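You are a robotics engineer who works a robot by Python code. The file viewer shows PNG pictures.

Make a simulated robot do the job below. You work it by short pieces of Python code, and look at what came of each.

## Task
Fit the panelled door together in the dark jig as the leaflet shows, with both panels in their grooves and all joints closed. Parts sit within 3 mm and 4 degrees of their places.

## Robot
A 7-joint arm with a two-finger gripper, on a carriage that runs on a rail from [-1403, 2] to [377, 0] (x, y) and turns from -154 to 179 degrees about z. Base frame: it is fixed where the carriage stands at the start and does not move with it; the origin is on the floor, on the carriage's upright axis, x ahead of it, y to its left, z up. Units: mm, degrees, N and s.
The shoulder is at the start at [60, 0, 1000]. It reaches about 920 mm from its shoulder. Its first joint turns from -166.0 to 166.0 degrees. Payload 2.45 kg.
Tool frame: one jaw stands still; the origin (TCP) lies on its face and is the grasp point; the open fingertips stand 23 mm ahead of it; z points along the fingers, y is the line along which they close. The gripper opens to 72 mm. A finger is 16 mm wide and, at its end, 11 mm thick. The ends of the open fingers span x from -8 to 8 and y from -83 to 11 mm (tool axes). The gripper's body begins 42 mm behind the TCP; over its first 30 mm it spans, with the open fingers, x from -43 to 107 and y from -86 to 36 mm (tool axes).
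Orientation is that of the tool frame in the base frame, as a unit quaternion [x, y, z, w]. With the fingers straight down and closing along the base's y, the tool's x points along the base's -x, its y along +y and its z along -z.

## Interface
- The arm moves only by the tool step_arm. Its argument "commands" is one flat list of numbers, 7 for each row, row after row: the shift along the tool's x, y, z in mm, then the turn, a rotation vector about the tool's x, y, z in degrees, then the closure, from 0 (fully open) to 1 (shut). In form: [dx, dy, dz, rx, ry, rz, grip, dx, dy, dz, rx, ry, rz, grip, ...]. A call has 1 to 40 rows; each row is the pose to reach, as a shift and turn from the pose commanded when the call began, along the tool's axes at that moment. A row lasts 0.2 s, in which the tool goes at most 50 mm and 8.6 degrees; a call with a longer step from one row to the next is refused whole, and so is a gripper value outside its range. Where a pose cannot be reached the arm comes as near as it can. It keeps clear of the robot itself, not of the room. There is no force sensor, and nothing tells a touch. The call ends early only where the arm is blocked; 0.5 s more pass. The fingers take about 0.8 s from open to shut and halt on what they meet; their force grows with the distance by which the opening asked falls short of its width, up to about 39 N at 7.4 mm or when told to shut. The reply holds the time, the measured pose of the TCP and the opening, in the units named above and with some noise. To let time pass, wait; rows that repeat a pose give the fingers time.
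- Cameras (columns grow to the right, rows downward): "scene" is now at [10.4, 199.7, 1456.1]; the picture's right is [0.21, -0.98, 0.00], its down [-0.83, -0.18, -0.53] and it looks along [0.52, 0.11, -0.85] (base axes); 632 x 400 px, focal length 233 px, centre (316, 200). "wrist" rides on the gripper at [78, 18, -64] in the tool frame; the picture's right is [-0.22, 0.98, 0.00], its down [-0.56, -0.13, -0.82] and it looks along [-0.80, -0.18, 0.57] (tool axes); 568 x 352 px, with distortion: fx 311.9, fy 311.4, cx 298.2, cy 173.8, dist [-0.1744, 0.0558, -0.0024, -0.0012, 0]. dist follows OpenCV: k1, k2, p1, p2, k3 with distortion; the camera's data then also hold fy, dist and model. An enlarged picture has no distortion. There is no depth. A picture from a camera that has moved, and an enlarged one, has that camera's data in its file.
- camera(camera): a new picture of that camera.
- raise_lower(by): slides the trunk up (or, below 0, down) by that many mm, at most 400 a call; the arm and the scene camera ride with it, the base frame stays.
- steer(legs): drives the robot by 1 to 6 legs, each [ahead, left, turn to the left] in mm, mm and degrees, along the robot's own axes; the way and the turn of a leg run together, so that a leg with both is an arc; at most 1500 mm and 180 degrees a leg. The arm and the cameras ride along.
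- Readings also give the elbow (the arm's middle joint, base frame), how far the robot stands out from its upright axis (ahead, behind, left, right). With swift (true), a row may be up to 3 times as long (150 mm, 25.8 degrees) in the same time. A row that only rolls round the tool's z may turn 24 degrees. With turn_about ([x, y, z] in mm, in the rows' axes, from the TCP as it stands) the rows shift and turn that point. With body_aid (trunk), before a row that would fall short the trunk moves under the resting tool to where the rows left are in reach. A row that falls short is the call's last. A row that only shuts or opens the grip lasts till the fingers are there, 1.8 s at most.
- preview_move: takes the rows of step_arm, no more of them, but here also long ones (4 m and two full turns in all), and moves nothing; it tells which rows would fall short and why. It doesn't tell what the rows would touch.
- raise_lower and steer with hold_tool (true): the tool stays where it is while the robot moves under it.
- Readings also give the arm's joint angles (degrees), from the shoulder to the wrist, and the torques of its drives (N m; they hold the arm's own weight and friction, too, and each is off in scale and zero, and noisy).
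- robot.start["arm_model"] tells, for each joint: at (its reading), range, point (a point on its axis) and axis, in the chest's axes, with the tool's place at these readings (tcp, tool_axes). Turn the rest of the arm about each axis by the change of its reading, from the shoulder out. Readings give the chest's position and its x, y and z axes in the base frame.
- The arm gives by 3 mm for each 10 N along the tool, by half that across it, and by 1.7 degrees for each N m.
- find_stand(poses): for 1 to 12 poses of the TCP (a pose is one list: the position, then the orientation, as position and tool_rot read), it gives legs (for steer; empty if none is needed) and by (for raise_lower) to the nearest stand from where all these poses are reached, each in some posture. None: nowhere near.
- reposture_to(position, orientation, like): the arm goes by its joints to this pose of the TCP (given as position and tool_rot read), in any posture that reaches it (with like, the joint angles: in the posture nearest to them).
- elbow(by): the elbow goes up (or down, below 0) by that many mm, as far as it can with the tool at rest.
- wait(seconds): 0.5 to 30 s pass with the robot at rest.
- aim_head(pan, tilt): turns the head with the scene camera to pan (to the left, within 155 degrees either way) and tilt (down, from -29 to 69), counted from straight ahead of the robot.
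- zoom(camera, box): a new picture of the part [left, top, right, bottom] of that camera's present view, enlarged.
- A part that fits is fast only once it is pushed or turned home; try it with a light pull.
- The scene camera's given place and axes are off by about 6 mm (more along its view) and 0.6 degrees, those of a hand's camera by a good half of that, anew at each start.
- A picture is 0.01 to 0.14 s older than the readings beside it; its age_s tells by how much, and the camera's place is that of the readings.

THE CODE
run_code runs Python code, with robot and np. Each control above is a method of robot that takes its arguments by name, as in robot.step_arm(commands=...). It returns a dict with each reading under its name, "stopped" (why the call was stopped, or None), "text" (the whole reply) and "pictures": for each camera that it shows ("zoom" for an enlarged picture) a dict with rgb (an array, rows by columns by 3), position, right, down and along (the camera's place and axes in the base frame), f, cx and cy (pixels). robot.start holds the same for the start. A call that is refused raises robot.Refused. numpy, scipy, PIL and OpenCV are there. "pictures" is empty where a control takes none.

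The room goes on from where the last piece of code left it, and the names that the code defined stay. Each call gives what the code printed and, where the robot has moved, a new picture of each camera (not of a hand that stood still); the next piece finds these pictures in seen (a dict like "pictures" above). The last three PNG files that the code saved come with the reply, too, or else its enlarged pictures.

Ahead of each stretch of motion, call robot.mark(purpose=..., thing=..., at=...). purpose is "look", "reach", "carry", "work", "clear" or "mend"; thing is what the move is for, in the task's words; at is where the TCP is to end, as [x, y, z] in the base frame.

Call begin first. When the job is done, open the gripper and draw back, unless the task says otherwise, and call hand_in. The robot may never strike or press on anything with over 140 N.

Request:
begin()

```text
The code runs in /workdir/runs/start0.
t: 0.0
position: [439.3, -154.7, 1095.1]
tool_rot: [0.0, 1.0, 0.0, 0.0]
width: 71.9
joint angles: [23.2, 9.7, 1.1, 108.1, -20.6, 73.2, -42.4]
joint torques: [-0.02, -12.8, 0.1, -7.84, -0.14, 0.14, -0.15]
elbow: [157.4, -40.8, 1395.2]
trunk travel left (down, up): [-483.0, 107.0]
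robot x, y, heading: [-0.1, 2.7, -0.0]
stands out: [588.0, 1613.0, 231.0, 241.0]
chest position: [-1.0, -0.4, 1001.4]
chest axes: [[1.0, 0.0, 0.0], [0.0, 1.0, 0.0], [0.0, 0.0, 1.0]]
head pan, tilt: [12.1, 58.0]
at 0 s; pictures: scene, wrist
```

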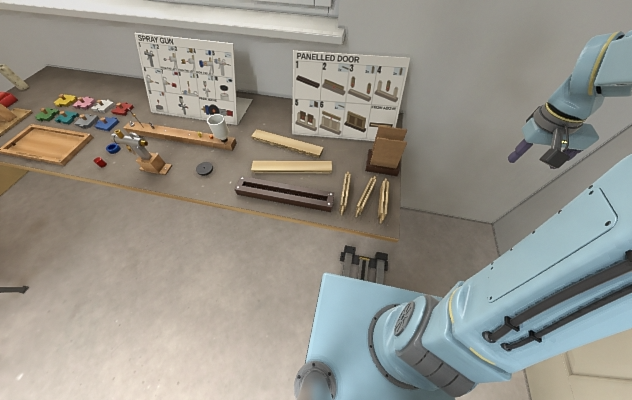

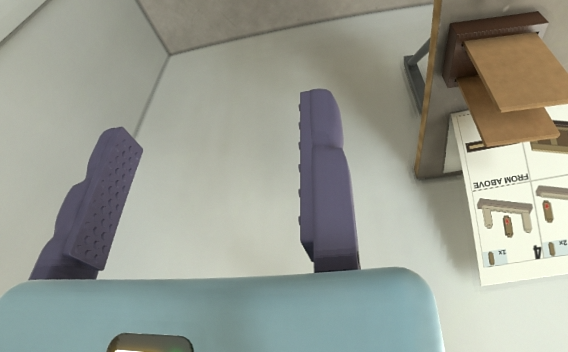

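```python
from PIL import Image
def save(p,name):
    Image.fromarray(p['rgb']).save(name)
print(robot.start.keys())
print(robot.start['arm_model'])
p=robot.start['pictures']['scene']; print({k:v for k,v in p.items() if k!='rgb'})
z1=robot.zoom(camera='scene',box=[285,45,415,145])['pictures']['zoom']; save(z1,'z1.png'); print(z1['rgb'].shape,{k:v for k,v in z1.items() if k!='rgb'})
z2=robot.zoom(camera='scene',box=[225,115,415,235])['pictures']['zoom']; save(z2,'z2.png')
```

```text
dict_keys(['stopped', 'text', 't', 'position', 'tool_rot', 'width', 'joint angles', 'joint torques', 'elbow', 'trunk travel left (down, up)', 'robot x, y, heading', 'stands out', 'chest position', 'chest axes', 'head pan, tilt', 'pictures', 'arm_model'])
{'at': [23.22, 9.67, 1.15, 108.11, -20.58, 73.24, -42.38], 'range': [[-164.0, 164.0], [-84.0, 118.0], [-147.0, 147.0], [2.0, 147.0], [-164.0, 164.0], [-164.0, 164.0], [-172.0, 172.0]], 'point': [[60.0, 0.0, -168.4], [60.0, 0.0, 0.0], [78.8, -8.0, 120.0], [157.6, -41.0, 393.7], [259.2, -82.2, 379.2], [440.0, -155.2, 276.5], [440.0, -155.2, 206.5]], 'axis': [[0.0, 0.0, -1.0], [0.3942, 0.919, 0.0], [0.1543, -0.0662, 0.9858], [0.376, 0.9266, 0.0033], [0.8204, -0.3313, -0.466], [0.5841, 0.6397, -0.4996], [0.0006, 0.0003, -1.0]], 'slides': [False, False, False, False, False, False, False], 'tcp': [440.1, -155.1, 94.9], 'tool_axes': [[-1.0, 0.0003, -0.0006], [0.0003, 1.0, 0.0003], [0.0006, 0.0003, -1.0]]}
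{'position': array([  10.4,  199.7, 1456.1]), 'right': array([ 0.2104, -0.9776,  0.    ]), 'down': array([-0.8292, -0.1784, -0.5297]), 'along': array([ 0.5178,  0.1114, -0.8482]), 'f': 232.9, 'cx': 316.0, 'cy': 200.0, 'age_s': 0.049}
(400, 632, 3) {'position': array([  10.4,  199.7, 1456.1]), 'right': array([ 0.2104, -0.9776,  0.    ]), 'down': array([-0.8292, -0.1784, -0.5297]), 'along': array([ 0.5178,  0.1114, -0.8482]), 'f': 931.7, 'cx': 180.0, 'cy': 620.0, 'age_s': 0.049}
at 0 s; pictures: z1.png, z2.png
```

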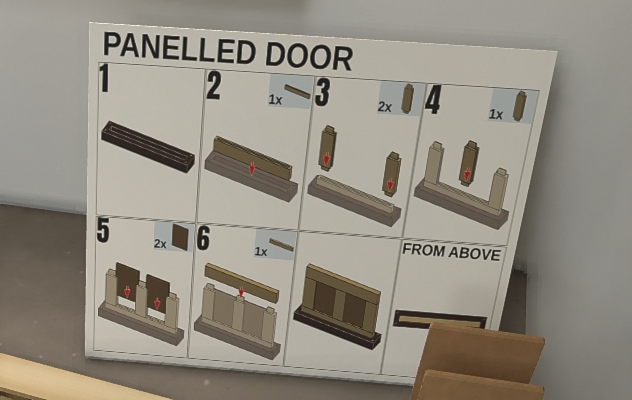

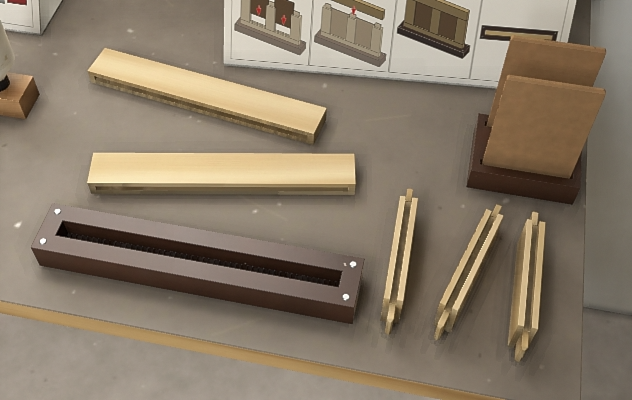

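```python
def Z(box,name,cam='scene',up=2):
    p=robot.zoom(camera=cam,box=box)['pictures']['zoom']
    im=Image.fromarray(p['rgb']); 
    if up!=1: im=im.resize((im.width*up,im.height*up),Image.LANCZOS)
    im.save(name); return p
a=Z([290,58,352,100],'a.png'); b=Z([345,60,410,103],'b.png'); c=Z([290,95,370,142],'c.png')
print(a['f'],b['f'],c['f'])
```

```text
2218.4 2166.8 1840.2
at 0 s; pictures: a.png, b.png, c.png
```

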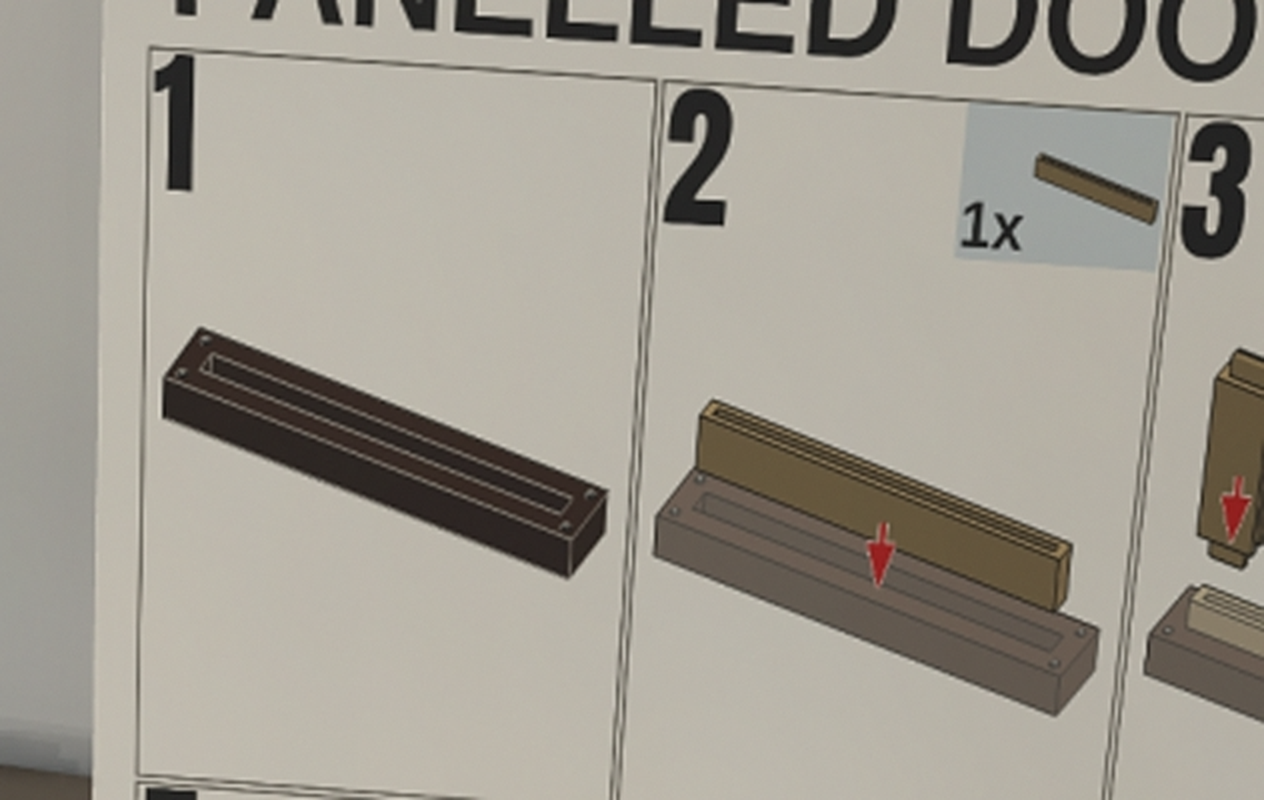

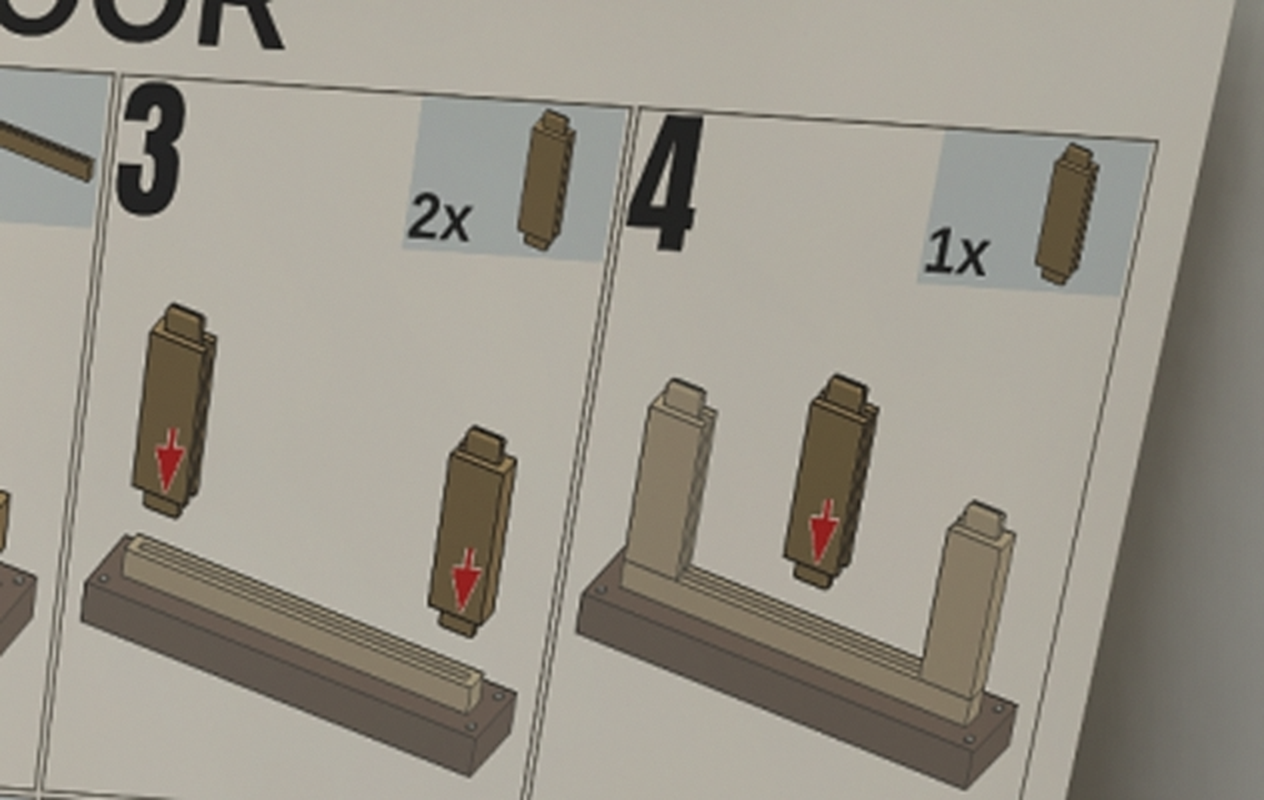

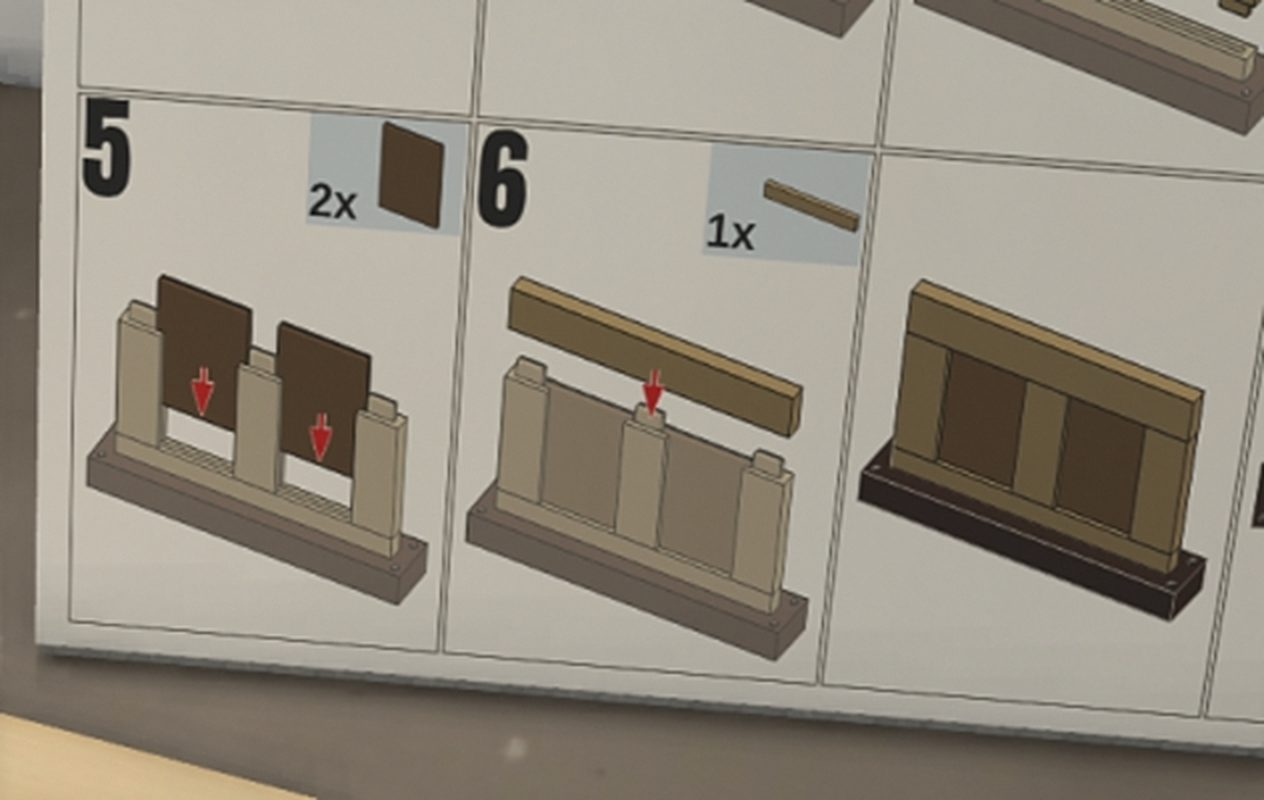

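```python
pa=Z([330,162,410,228],'a.png'); pb=Z([240,122,345,182],'b.png'); pc=Z([230,165,340,220],'c.png')
for p in (pa,pb,pc): print(p['f'],p['cx'],p['cy'])
```

```text
1411.7 -11.3 230.3
1402.0 457.4 488.9
1338.3 494.1 243.1
at 0 s; pictures: a.png, b.png, c.png
```

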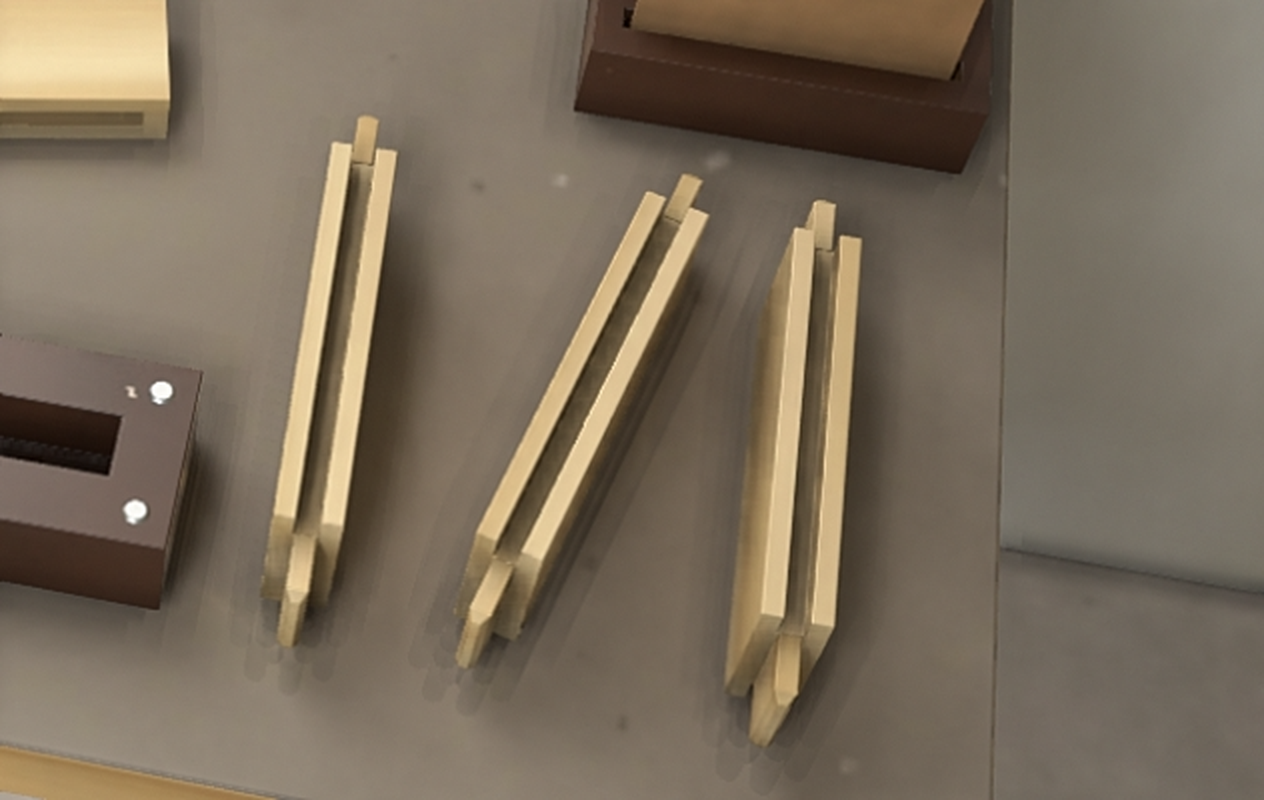

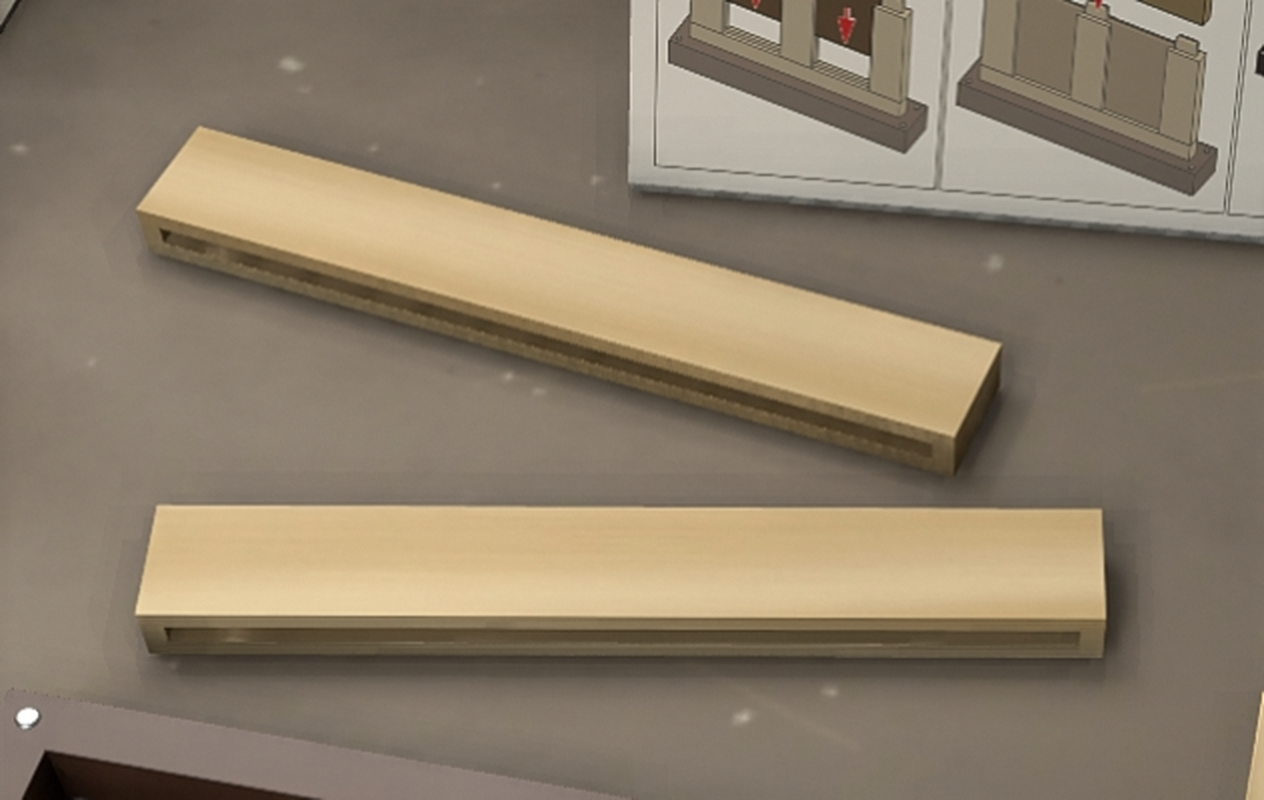

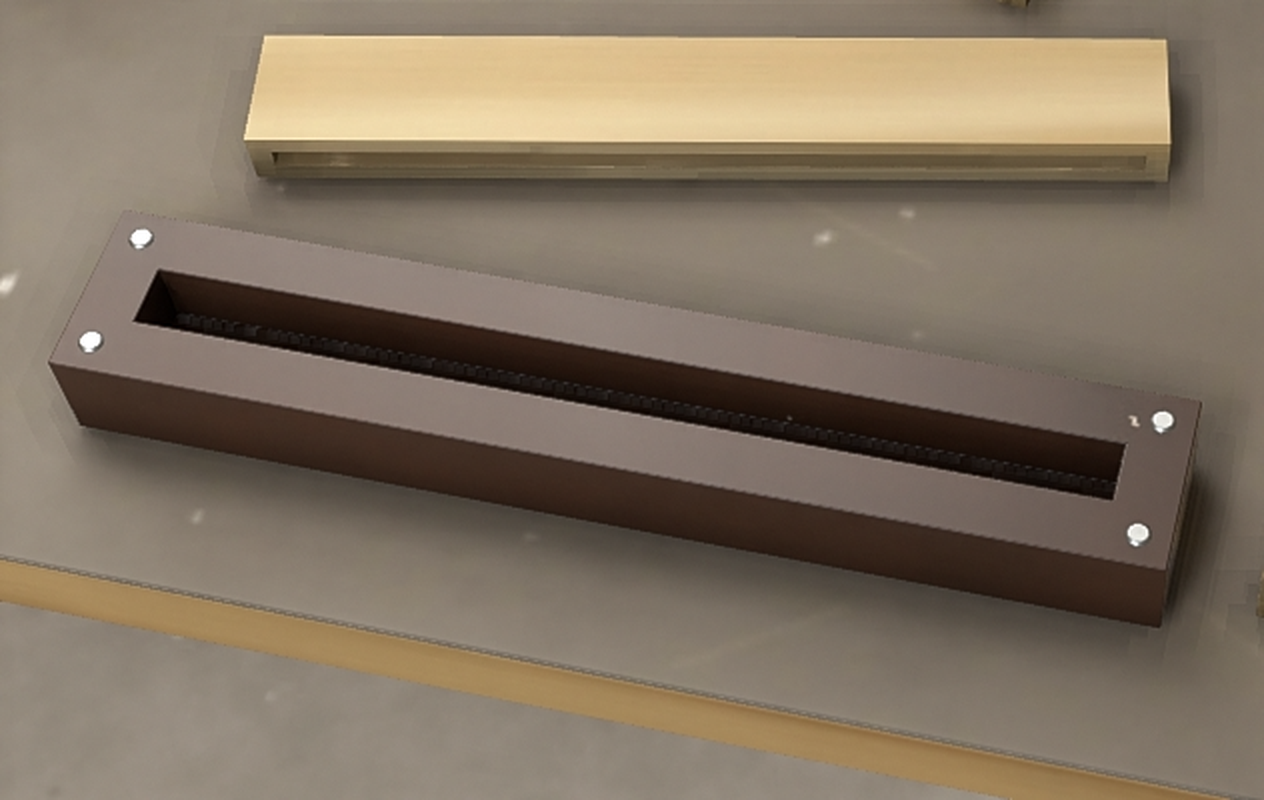

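```python
pa=Z([335,197,392,228],'a.png'); pb=Z([355,118,420,182],'b.png'); pc=Z([400,0,568,200],'c.png',cam='wrist')
for p in (pa,pb,pc): print({k:v for k,v in p.items() if k!='rgb'})
```

```text
{'position': array([  10.4,  199.7, 1456.1]), 'right': array([ 0.2104, -0.9776,  0.    ]), 'down': array([-0.8292, -0.1784, -0.5297]), 'along': array([ 0.5178,  0.1114, -0.8482]), 'f': 2582.7, 'cx': -210.7, 'cy': 61.4, 'age_s': 0.049}
{'position': array([  10.4,  199.7, 1456.1]), 'right': array([ 0.2104, -0.9776,  0.    ]), 'down': array([-0.8292, -0.1784, -0.5297]), 'along': array([ 0.5178,  0.1114, -0.8482]), 'f': 1455.8, 'cx': -130.9, 'cy': 512.5, 'age_s': 0.049}
{'position': array([ 360.4, -137.5, 1159.5]), 'right': array([0.2173, 0.9761, 0.0015]), 'down': array([ 0.5602, -0.1259,  0.8188]), 'along': array([ 0.7993, -0.1771, -0.5741]), 'f': 475.0, 'cx': 39.3, 'cy': 304.3, 'age_s': 0.02}
at 0 s; pictures: a.png, b.png, c.png
```

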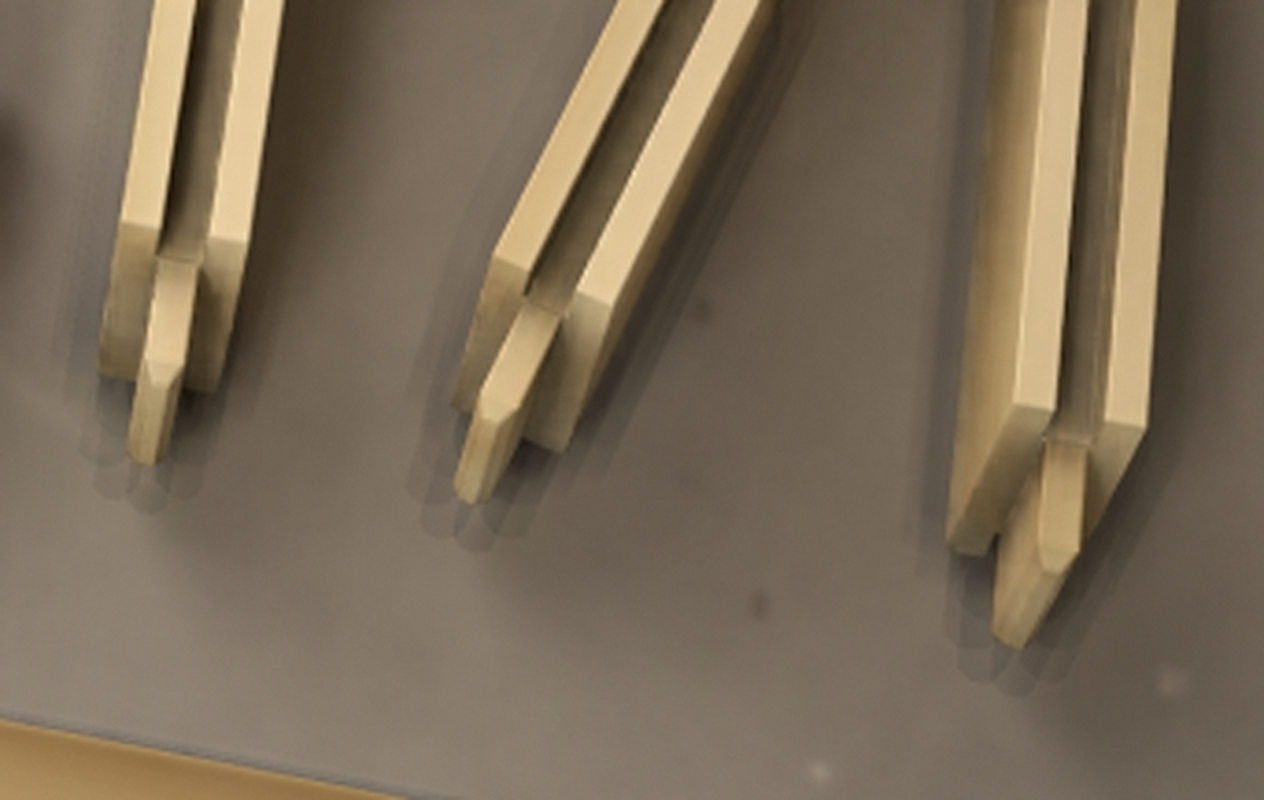

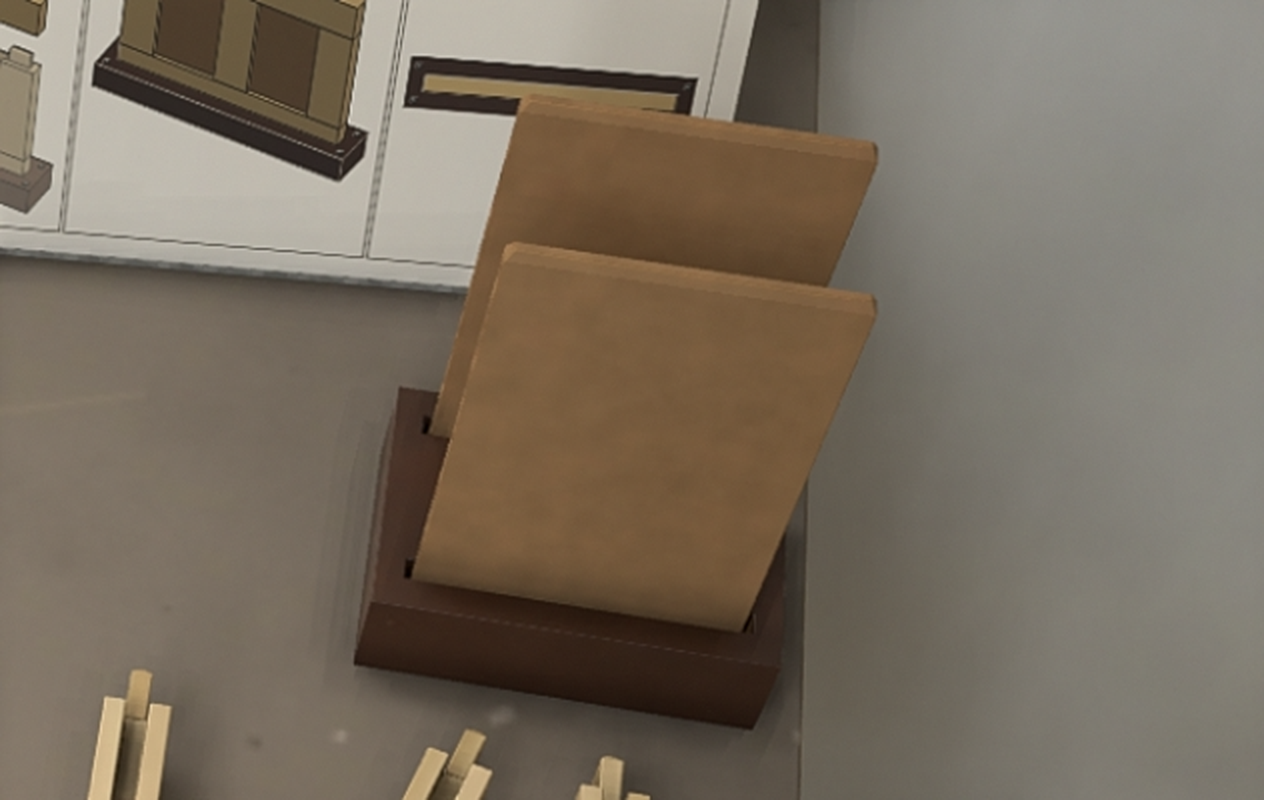

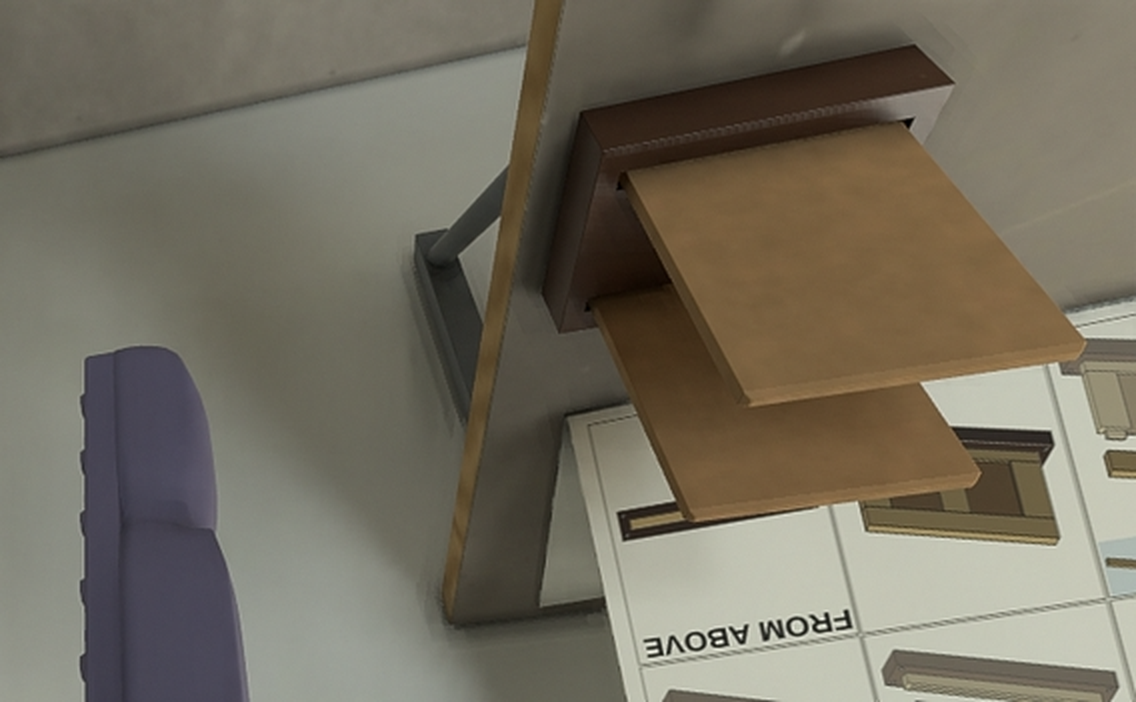

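```python
from scipy.spatial.transform import Rotation as Rot
import cv2
np.set_printoptions(precision=2,suppress=True,linewidth=160)
def ray(p,u,v,up=2):
    # u,v in the up-scaled picture, edge-based coordinates
    x=(u/up-p['cx'])/p['f']; y=(v/up-p['cy'])/p.get('fy',p['f'])
    d=np.array(p['along'])+x*np.array(p['right'])+y*np.array(p['down'])
    return np.array(p['position'],float),d/np.linalg.norm(d)
def tri(rays):
    A=np.zeros((3,3));b=np.zeros(3)
    for o,d in rays:
        M=np.eye(3)-np.outer(d,d);A+=M;b+=M@o
    X=np.linalg.solve(A,b)
    return X,[np.linalg.norm((np.eye(3)-np.outer(d,d))@(X-o)) for o,d in rays]
def onz(p,u,v,z,up=2):
    o,d=ray(p,u,v,up); return o+d*(z-o[2])/d[2]
for n,s,w in [('fbl',(355,663),(914,45)),('ftl',(372,601),(954,84)),('fbr',(755,728),(581,112)),('ftr',(779,667),(603,152)),
  ('p1tl',(504,260),(1086,342)),('p1tr',(876,318),(741,392)),('p2tl',(517,114),(980,474)),('p2tr',(877,162),(684,513)),('p1bl',(412,579),(902,122)),('p1br',(742,631),(624,172))]:
    X,e=tri([ray(pb,*s),ray(pc,*w)]);print(n,X,np.array(e))
```

```text
fbl [596.4  136.09 772.9 ] [3.8 3.8]
ftl [596.55 136.18 801.71] [4.08 4.08]
fbr [597.12  17.57 771.79] [3.44 3.44]
ftr [598.9   18.39 798.37] [3.67 3.67]
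p1tl [613.78 124.71 920.85] [4.17 4.17]
p1tr [615.25  29.01 918.59] [4.17 4.17]
p2tl [673.37 124.77 920.15] [5.32 5.32]
p2tr [676.26  28.45 918.4 ] [4.97 4.97]
p1bl [609.02 125.29 800.23] [4.25 4.25]
p1br [610.54  28.98 797.59] [3.31 3.31]
at 0 s; pictures: none, as the robot has not moved
```

```python
S1=Z([330,162,410,228],'a.png'); S2=Z([240,122,345,182],'b.png'); S3=Z([230,165,340,220],'c.png'); S4=pa; S5=pb; W0=pc
zt=772
def vert(p,bot,top,z):
    B=onz(p,*bot,z); o,d=ray(p,*top)
    t=np.dot(B[:2]-o[:2],d[:2])/np.dot(d[:2],d[:2]); T=o+t*d
    return B,T
print('jig',vert(S3,(81,425),(49,362),zt),vert(S3,(1160,627),(1166,569),zt))
for n,q in dict(FL=(49,362),FR=(1166,569),BR=(1202,402),BL=(125,210),sFL=(134,321),sFR=(1113,499),sBR=(1126,444),sBL=(160,269)).items(): print(n,onz(S3,*q,zt+31))
print('railA',vert(S2,(149,653),(136,614),zt),vert(S2,(1102,657),(1106,620),zt))
for q in [(136,614),(1106,620),(1102,510),(157,505)]: print(onz(S2,*q,zt+20))
print('railB',vert(S2,(152,250),(137,210),zt),vert(S2,(953,474),(955,437),zt))
for q in [(137,210),(955,437),(1002,344),(199,126)]: print(onz(S2,*q,zt+20))
print('st1',vert(S4,(99,375),(121,222),zt),vert(S4,(217,391),(248,241),zt))
print('st2',vert(S4,(451,405),(494,254),zt),vert(S4,(566,452),(611,305),zt))
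print('st3',vert(S4,(947,551),(1015,403),zt))
for qs in [[(274,515),(343,526),(397,152),(332,143),(368,118)],[(478,533),(543,561),(709,214),(648,192),(692,177)],[(762,614),(834,627),(862,238),(794,228),(824,202)]]:
    print([onz(S1,*q,zt+40) for q in qs])
import os
for f in ['a.png','b.png','c.png']: os.remove(f)
```

```text
jig (array([391.24, 565.3 , 772.  ]), array([391.41, 565.12, 805.66])) (array([391.22, 230.36, 772.  ]), array([391.21, 230.5 , 805.58]))
FL [392.96 566.61 803.  ]
FR [392.72 230.63 803.  ]
BR [450.77 230.27 803.  ]
BL [451.14 566.01 803.  ]
sFL [412.29 547.59 803.  ]
sFR [412.4  249.57 803.  ]
sBR [431.65 249.38 803.  ]
sBL [432.15 547.14 803.  ]
railA (array([494.14, 546.65, 772.  ]), array([494.36, 546.33, 790.72])) (array([554.76, 257.5 , 772.  ]), array([554.78, 257.3 , 789.99]))
[493.43 545.67 792.  ]
[553.14 257.13 792.  ]
[596.15 266.03 792.  ]
[536.12 554.71 792.  ]
railB (array([660.88, 607.49, 772.  ]), array([660.43, 608.21, 790.29])) (array([618.75, 317.92, 772.  ]), array([618.84, 317.49, 789.3 ]))
[658.76 607.16 792.  ]
[616.38 317.02 792.  ]
[659.28 310.3  792.  ]
[702.23 600.85 792.  ]
st1 (array([400.57, 202.99, 772.  ]), array([400.56, 203.66, 816.93])) (array([401.59, 185.1 , 772.  ]), array([401.59, 185.29, 816.38]))
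st2 (array([406.63, 150.21, 772.  ]), array([406.66, 150.45, 816.74])) (array([402.24, 132.34, 772.  ]), array([402.36, 133.01, 815.73]))
st3 (array([397.5 ,  75.19, 772.  ]), array([397.66,  75.7 , 816.94]))
[array([403.52, 203.65, 812.  ]), array([404.01, 185.24, 812.  ]), array([531.76, 187.97, 812.  ]), array([531.08, 206.8 , 812.  ]), array([542.43, 197.89, 812.  ])]
[array([409.4 , 149.99, 812.  ]), array([404.47, 132.26, 812.  ]), array([528.25,  98.23, 812.  ]), array([532.47, 115.88, 812.  ]), array([540.54, 104.01, 812.  ])]
[array([400.55,  74.87, 812.  ]), array([400.6 ,  56.36, 812.  ]), array([528.83,  55.27, 812.  ]), array([528.33,  74.29, 812.  ]), array([539.44,  66.48, 812.  ])]
at 0 s; pictures: 013_zoom.png, 014_zoom.png, 015_zoom.png
```

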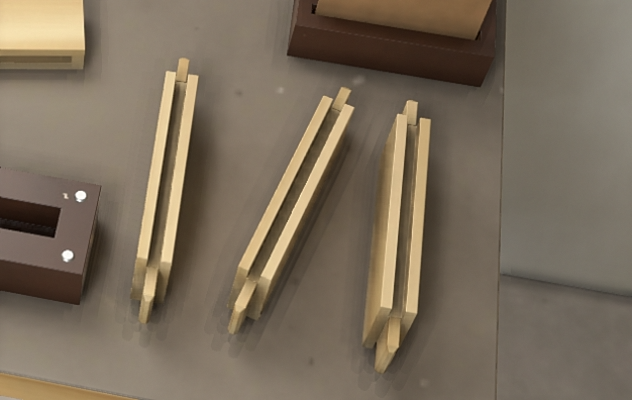

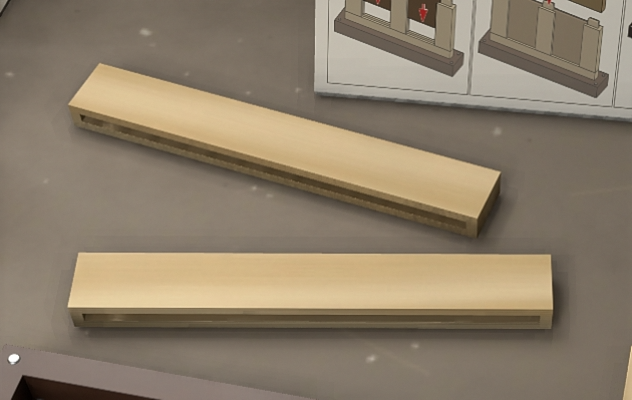

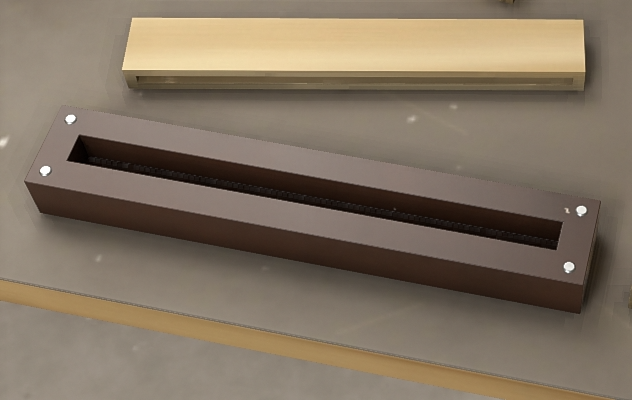

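```python
G0=Z([495,85,615,185],'a.png'); T0=Z([60,90,260,215],'b.png'); 
print('edge',onz(S3,0,557,zt),onz(S3,1264,790,zt),onz(S3,0,603,zt-20),onz(S1,990,790,zt),onz(S1,1010,5,zt))
p=robot.start['pictures']['scene']
for n,q in dict(disc=(204,170),gun=(155,170),leafL=(292,135),leafR=(385,141),stand=(232,150),corner=(399,239),edgeL=(100,184)).items(): print(n,onz(p,*q,zt,up=1))
R0=Z([248,155,336,180],'c.png')
print(robot.start['text'])
```

```text
edge [342.2  570.71 772.  ] [345.82 192.48 772.  ] [336.82 575.09 752.  ] [383.66   4.22 772.  ] [663.85   4.76 772.  ]
disc [469.49 729.9  772.  ]
gun [430.67 910.3  772.  ]
leafL [721.04 455.55 772.  ]
leafR [767.49  72.24 772.  ]
stand [587.81 667.54 772.  ]
corner [341.85   4.84 772.  ]
edgeL [ 330.31 1067.93  772.  ]
t: 0.0
position: [439.3, -154.7, 1095.1]
tool_rot: [0.0, 1.0, 0.0, 0.0]
width: 71.9
joint angles: [23.2, 9.7, 1.1, 108.1, -20.6, 73.2, -42.4]
joint torques: [-0.02, -12.8, 0.1, -7.84, -0.14, 0.14, -0.15]
elbow: [157.4, -40.8, 1395.2]
trunk travel left (down, up): [-483.0, 107.0]
robot x, y, heading: [-0.1, 2.7, -0.0]
stands out: [588.0, 1613.0, 231.0, 241.0]
chest position: [-1.0, -0.4, 1001.4]
chest axes: [[1.0, 0.0, 0.0], [0.0, 1.0, 0.0], [0.0, 0.0, 1.0]]
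head pan, tilt: [12.1, 58.0]
at 0 s; pictures: a.png, b.png, c.png
```

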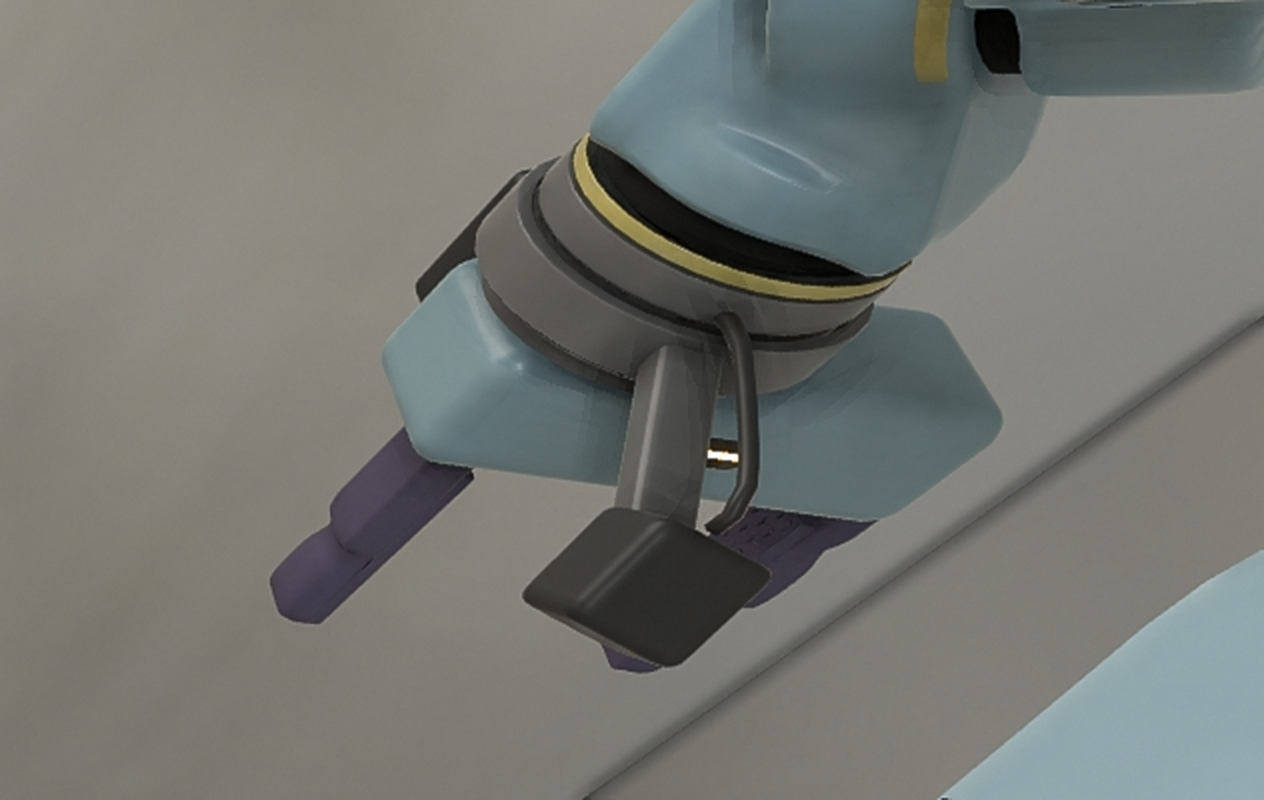

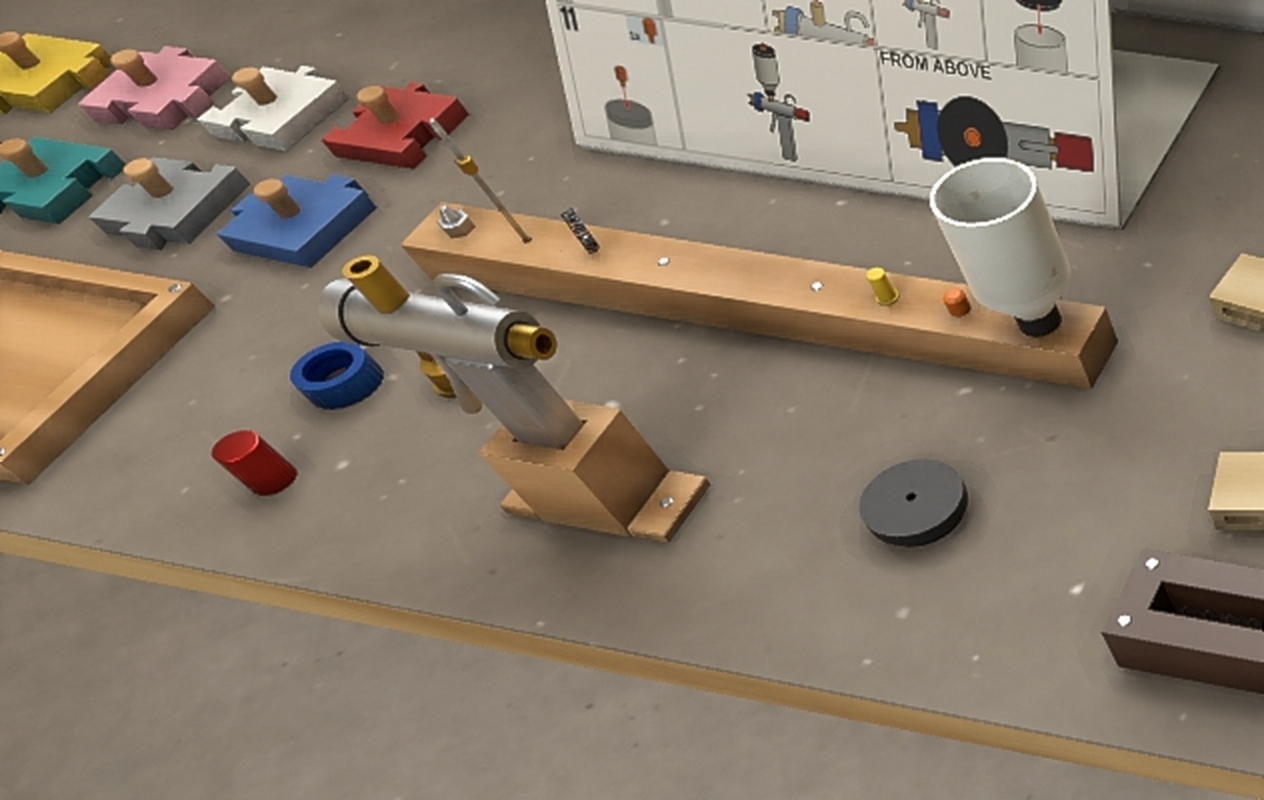

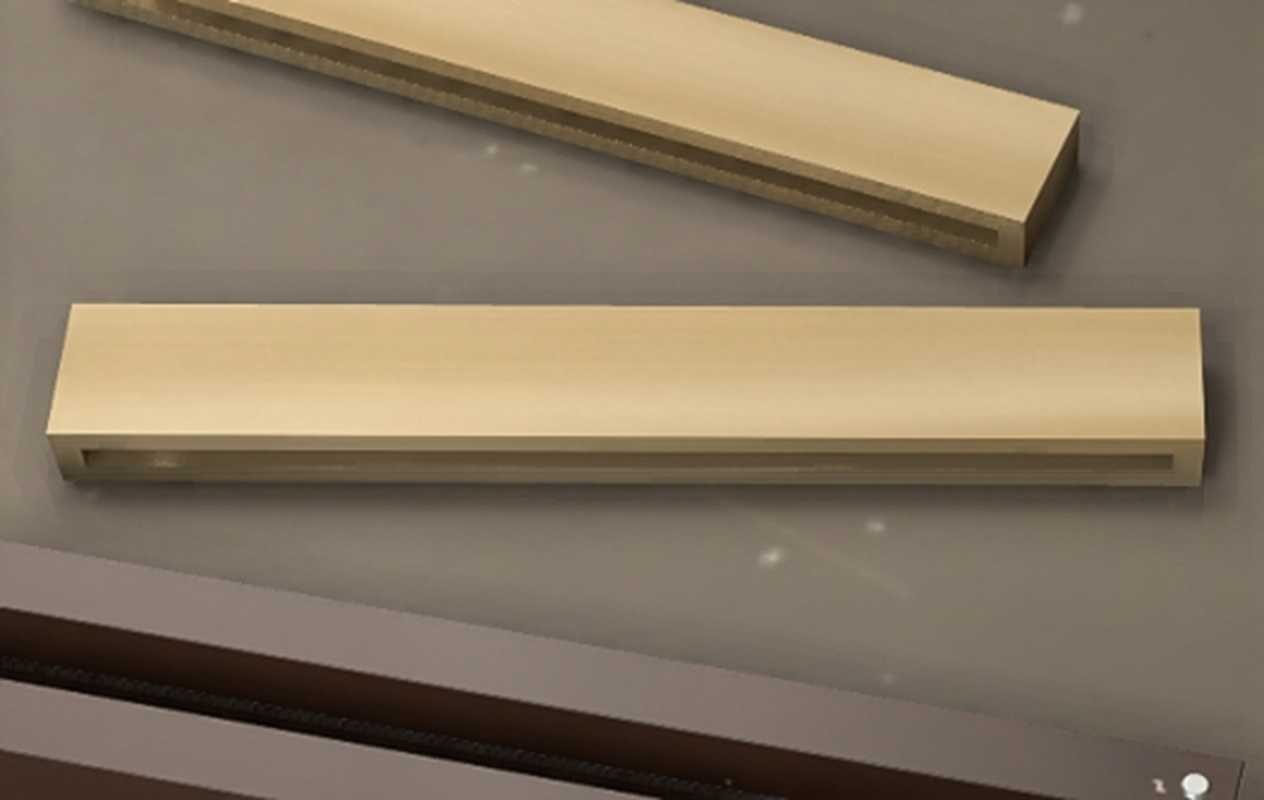

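```python
rs=[robot.camera(camera='wrist') for i in range(6)]
print(rs[0].keys()); print(rs[0]['text'])
for r in rs: print(r.get('position'),r.get('tool_rot'),r['pictures']['wrist']['position'],r['pictures']['wrist']['along'])
print({k:v for k,v in rs[0]['pictures']['wrist'].items() if k!='rgb'})
AM=robot.start['arm_model']
def fk(q,chest=np.array([0,0,1000.])):
    R=np.eye(3);t=np.zeros(3);pts=[]
    for i in range(7):
        a=np.array(AM['axis'][i]);p=np.array(AM['point'][i])
        pts.append(R@p+t+chest)
        Ri=Rot.from_rotvec(a/np.linalg.norm(a)*np.radians(q[i]-AM['at'][i])).as_matrix()
        t=t+R@(p-Ri@p);R=R@Ri
    return R@np.array(AM['tcp'])+t+chest,R@np.array(AM['tool_axes']).T,pts
def frame(z,y):
    z=np.array(z,float);z/=np.linalg.norm(z);y=np.array(y,float);y-=z*(y@z);y/=np.linalg.norm(y)
    return np.column_stack([np.cross(y,z),y,z])
def quat(R): return Rot.from_matrix(R).as_quat().tolist()
s=np.sqrt(.5)
poses={'Apick':([523,401,798],frame([0,0,-1],[-.98,-.2,0])),
'Aset':([373,398,831],frame([0,0,-1],[-1,0,0])),
'Ahor':([364,398,805],frame([1,0,0],[0,0,-1])),
'Ahorpre':([320,398,805],frame([1,0,0],[0,0,-1])),
'Ains':([412,398,836],frame([0,0,-1],[-1,0,0])),
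'S1up':([420,203,796],frame([s,0,-s],[0,-1,0])),
'S3dn':([415,75,800],frame([s,0,-s],[0,1,0])),
'Sl':([430,523,935],frame([0,s,-s],[1,0,0])),
'Sr':([412,272,935],frame([0,-s,-s],[-1,0,0])),
'P2':([672,77,1000],frame([0,0,-1],[-1,0,0])),
'Pl':([418,461,1100],frame([0,0,-1],[-1,0,0])),
'Bpick':([681,456,798],frame([0,0,-1],[.99,-.14,0])),
'Bhor':([300,610,772],frame([1,0,0],[0,0,-1])),
'Bhor2':([480,-30,772],frame([0,1,0],[0,0,-1]))}
for n,(P,R) in poses.items():
    print(n,robot.find_stand(poses=[list(P)+quat(R)])['text'])
```

```text
dict_keys(['stopped', 'text', 'taken', 'pictures'])
taken
None None [ 360.4 -137.5 1159.5] [ 0.8  -0.18 -0.57]
None None [ 360.4 -137.5 1159.5] [ 0.8  -0.18 -0.57]
None None [ 360.4 -137.5 1159.5] [ 0.8  -0.18 -0.57]
None None [ 360.4 -137.5 1159.5] [ 0.8  -0.18 -0.57]
None None [ 360.4 -137.5 1159.5] [ 0.8  -0.18 -0.57]
None None [ 360.4 -137.5 1159.5] [ 0.8  -0.18 -0.57]
{'position': array([ 360.4, -137.5, 1159.5]), 'right': array([0.22, 0.98, 0.  ]), 'down': array([ 0.56, -0.13,  0.82]), 'along': array([ 0.8 , -0.18, -0.57]), 'f': 311.9, 'cx': 298.2, 'cy': 173.8, 'fy': 311.4, 'dist': array([-0.17,  0.06, -0.  , -0.  ,  0.  ]), 'model': 'radial', 'age_s': 0.02}
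Apick legs: [[76.1, -0.1, 0.0]]
by: 0.0
Aset legs: []
by: 0.0
Ahor legs: []
by: 0.0
Ahorpre legs: []
by: 0.0
Ains legs: []
by: 0.0
S1up legs: []
by: 0.0
S3dn legs: []
by: 100.0
Sl legs: []
by: 0.0
Sr legs: []
by: 0.0
P2 legs: [[76.1, -0.1, 0.0]]
by: 0.0
Pl legs: [[76.1, -0.1, 0.0]]
by: 100.0
Bpick legs: [[301.1, -0.3, 0.0]]
by: 100.0
Bhor legs: [[0.0, 0.0, 15.0]]
by: -200.0
Bhor2 legs: []
by: 0.0
at 0 s; pictures: scene, wrist
```

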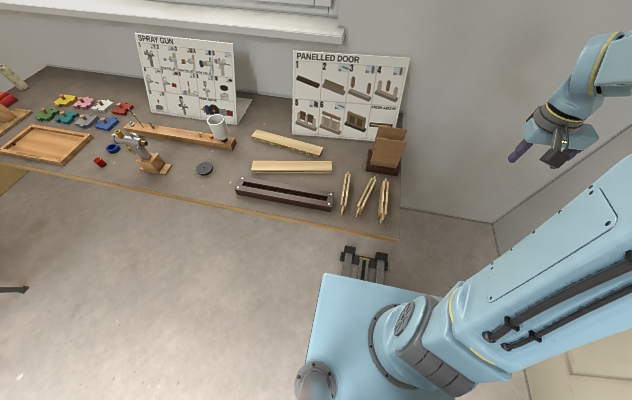

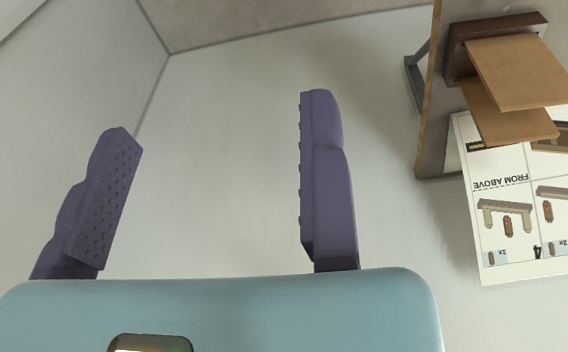

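```python
from scipy.spatial.transform import Slerp
from scipy.optimize import least_squares
CMD={'P':np.array([440.,-155.,1095.]),'R':frame([0,0,-1],[0,1,0]),'g':0.0}
LAST=robot.start
def row(P,R,g,P0=None,R0=None):
    P0=CMD['P'] if P0 is None else P0; R0=CMD['R'] if R0 is None else R0
    return list(R0.T@(np.array(P,float)-P0))+list(np.degrees(Rot.from_matrix(R0.T@R).as_rotvec()))+[float(g)]
def prev(seq):
    c=[]
    for P,R in seq: c+=row(P,R,0)
    return robot.preview_move(commands=[float(x) for x in c])
RA=poses['Apick'][1]
r=prev([([523,401,900],RA),([523,401,798],RA)]);print(r)
lim=np.array(AM['range'])
def ik(P,R,q0,chest=np.array([0,0,1000.]),w=0.02):
    def f(q):
        p,r,_=fk(q,chest)
        return np.r_[p-P,np.degrees(Rot.from_matrix(r@R.T).as_rotvec())*5,w*(q-q0)]
    s=least_squares(f,np.clip(q0,lim[:,0]+.1,lim[:,1]-.1),bounds=(lim[:,0],lim[:,1]))
    return s.x,np.linalg.norm(s.fun[:6])
q=np.array(AM['at'])
for n,(P,R) in poses.items():
    qq,e=ik(np.array(P,float),R,q);print(n,qq,round(e,2),fk(qq)[2][3])
```

```text
{'stopped': None, 'text': 'every row is in reach', 'every row is in reach': '', 'pictures': {}}
Apick [-30.12  58.65  19.1   79.37 -37.06  53.41 -58.89] 0.01 [ 369.77  194.27 1180.31]
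Aset [-38.95  44.59  18.2  105.6  -33.42  38.88 -28.04] 0.01 [ 294.18  204.75 1263.53]
Ahor [-103.51   76.13  -37.61  115.44  104.75  -62.76  -65.19] 0.03 [ -11.1   395.65 1067.9 ]
Ahorpre [ 61.57 -84.   131.25 117.42 113.8  -45.46 -75.33] 0.05 [-108.11  371.01 1017.32]
Ains [-35.7   46.4   18.87  99.98 -33.95  43.46 -33.95] 0.01 [ 311.72  196.19 1253.68]
S1up [-81.84  62.45 -48.85 142.42 164.    45.01  55.62] 0.05 [ 141.19  363.64 1165.46]
S3dn [-25.94  47.63  -7.88 147.    30.72 -63.93  28.91] 39.8 [ 354.86  137.68 1245.58]
Sl [-41.11  41.57   8.53  96.97  67.32  28.82  62.92] 0.02 [ 280.47  199.97 1278.59]
Sr [-41.96  40.85   9.85  98.76 -62.83  98.3  -51.41] 0.01 [ 274.2   201.47 1282.37]
P2 [  2.43  43.76  18.15  70.17 -36.4   80.55 -96.99] 0.02 [ 367.18   -1.06 1268.04]
Pl [-40.26  35.36  21.67  68.52 -40.68  93.7  -57.28] 0.02 [ 252.2   181.37 1310.44]
Bpick [-36.88  86.2   -6.31  12.15 -21.72  93.78 105.47] 30.97 [388.44 241.27 989.  ]
Bhor [-96.25  83.42 -22.86  66.57 -99.97  86.13  31.33] 0.01 [  30.39  406.44 1011.53]
Bhor2 [  44.24   75.25   22.91  102.04 -104.62  -89.74  -46.38] 0.02 [ 358.05 -269.4  1069.25]
at 0 s; pictures: scene, wrist
```

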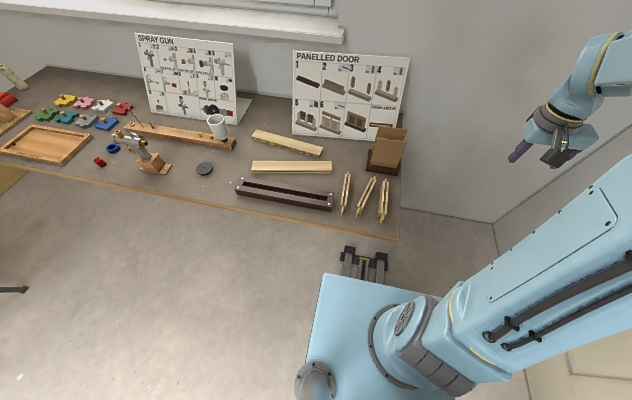

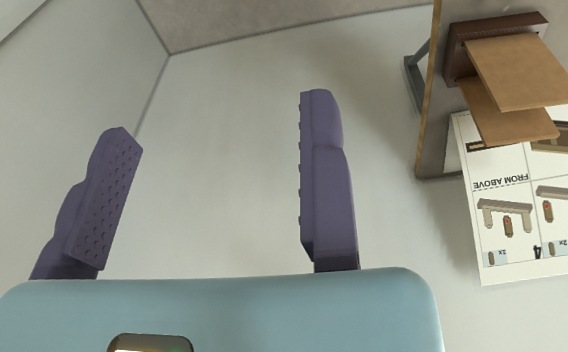

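```python
RV=frame([0,0,-1],[-1,0,0]); RH=frame([1,0,0],[0,0,-1])
def Ry(a): return Rot.from_euler('y',a,degrees=True).as_matrix()
def Rx(a): return Rot.from_euler('x',a,degrees=True).as_matrix()
def Rz(a): return Rot.from_euler('z',a,degrees=True).as_matrix()
seq=[([523,401,900],RA),([523,401,798],RA),([500,401,860],RA),([373,398,850],RV),([373,398,831],RV),([373,398,870],RV),([320,398,850],Ry(-45)@RV),([325,398,803],RH),([364,398,805],RH),([364,398,840],RH),([412,398,900],RV),([412,398,836],RV),([412,398,900],RV)]
print(prev(seq)['text'])
for nm,R,P in [('up',frame([s,0,-s],[0,-1,0]),[420,203,796]),('dn',frame([s,0,-s],[0,1,0]),[420,185,796]),('farup',frame([-s,0,-s],[0,1,0]),[510,185,796]),('fardn',frame([-s,0,-s],[0,-1,0]),[510,203,796])]:
    print(nm,prev(seq+[(np.array(P)+[0,0,80],R),(P,R)])['text'])
```

```text
every row is in reach
up every row is in reach
dn every row is in reach
farup every row is in reach
fardn every row is in reach
at 0 s; pictures: scene, wrist
```

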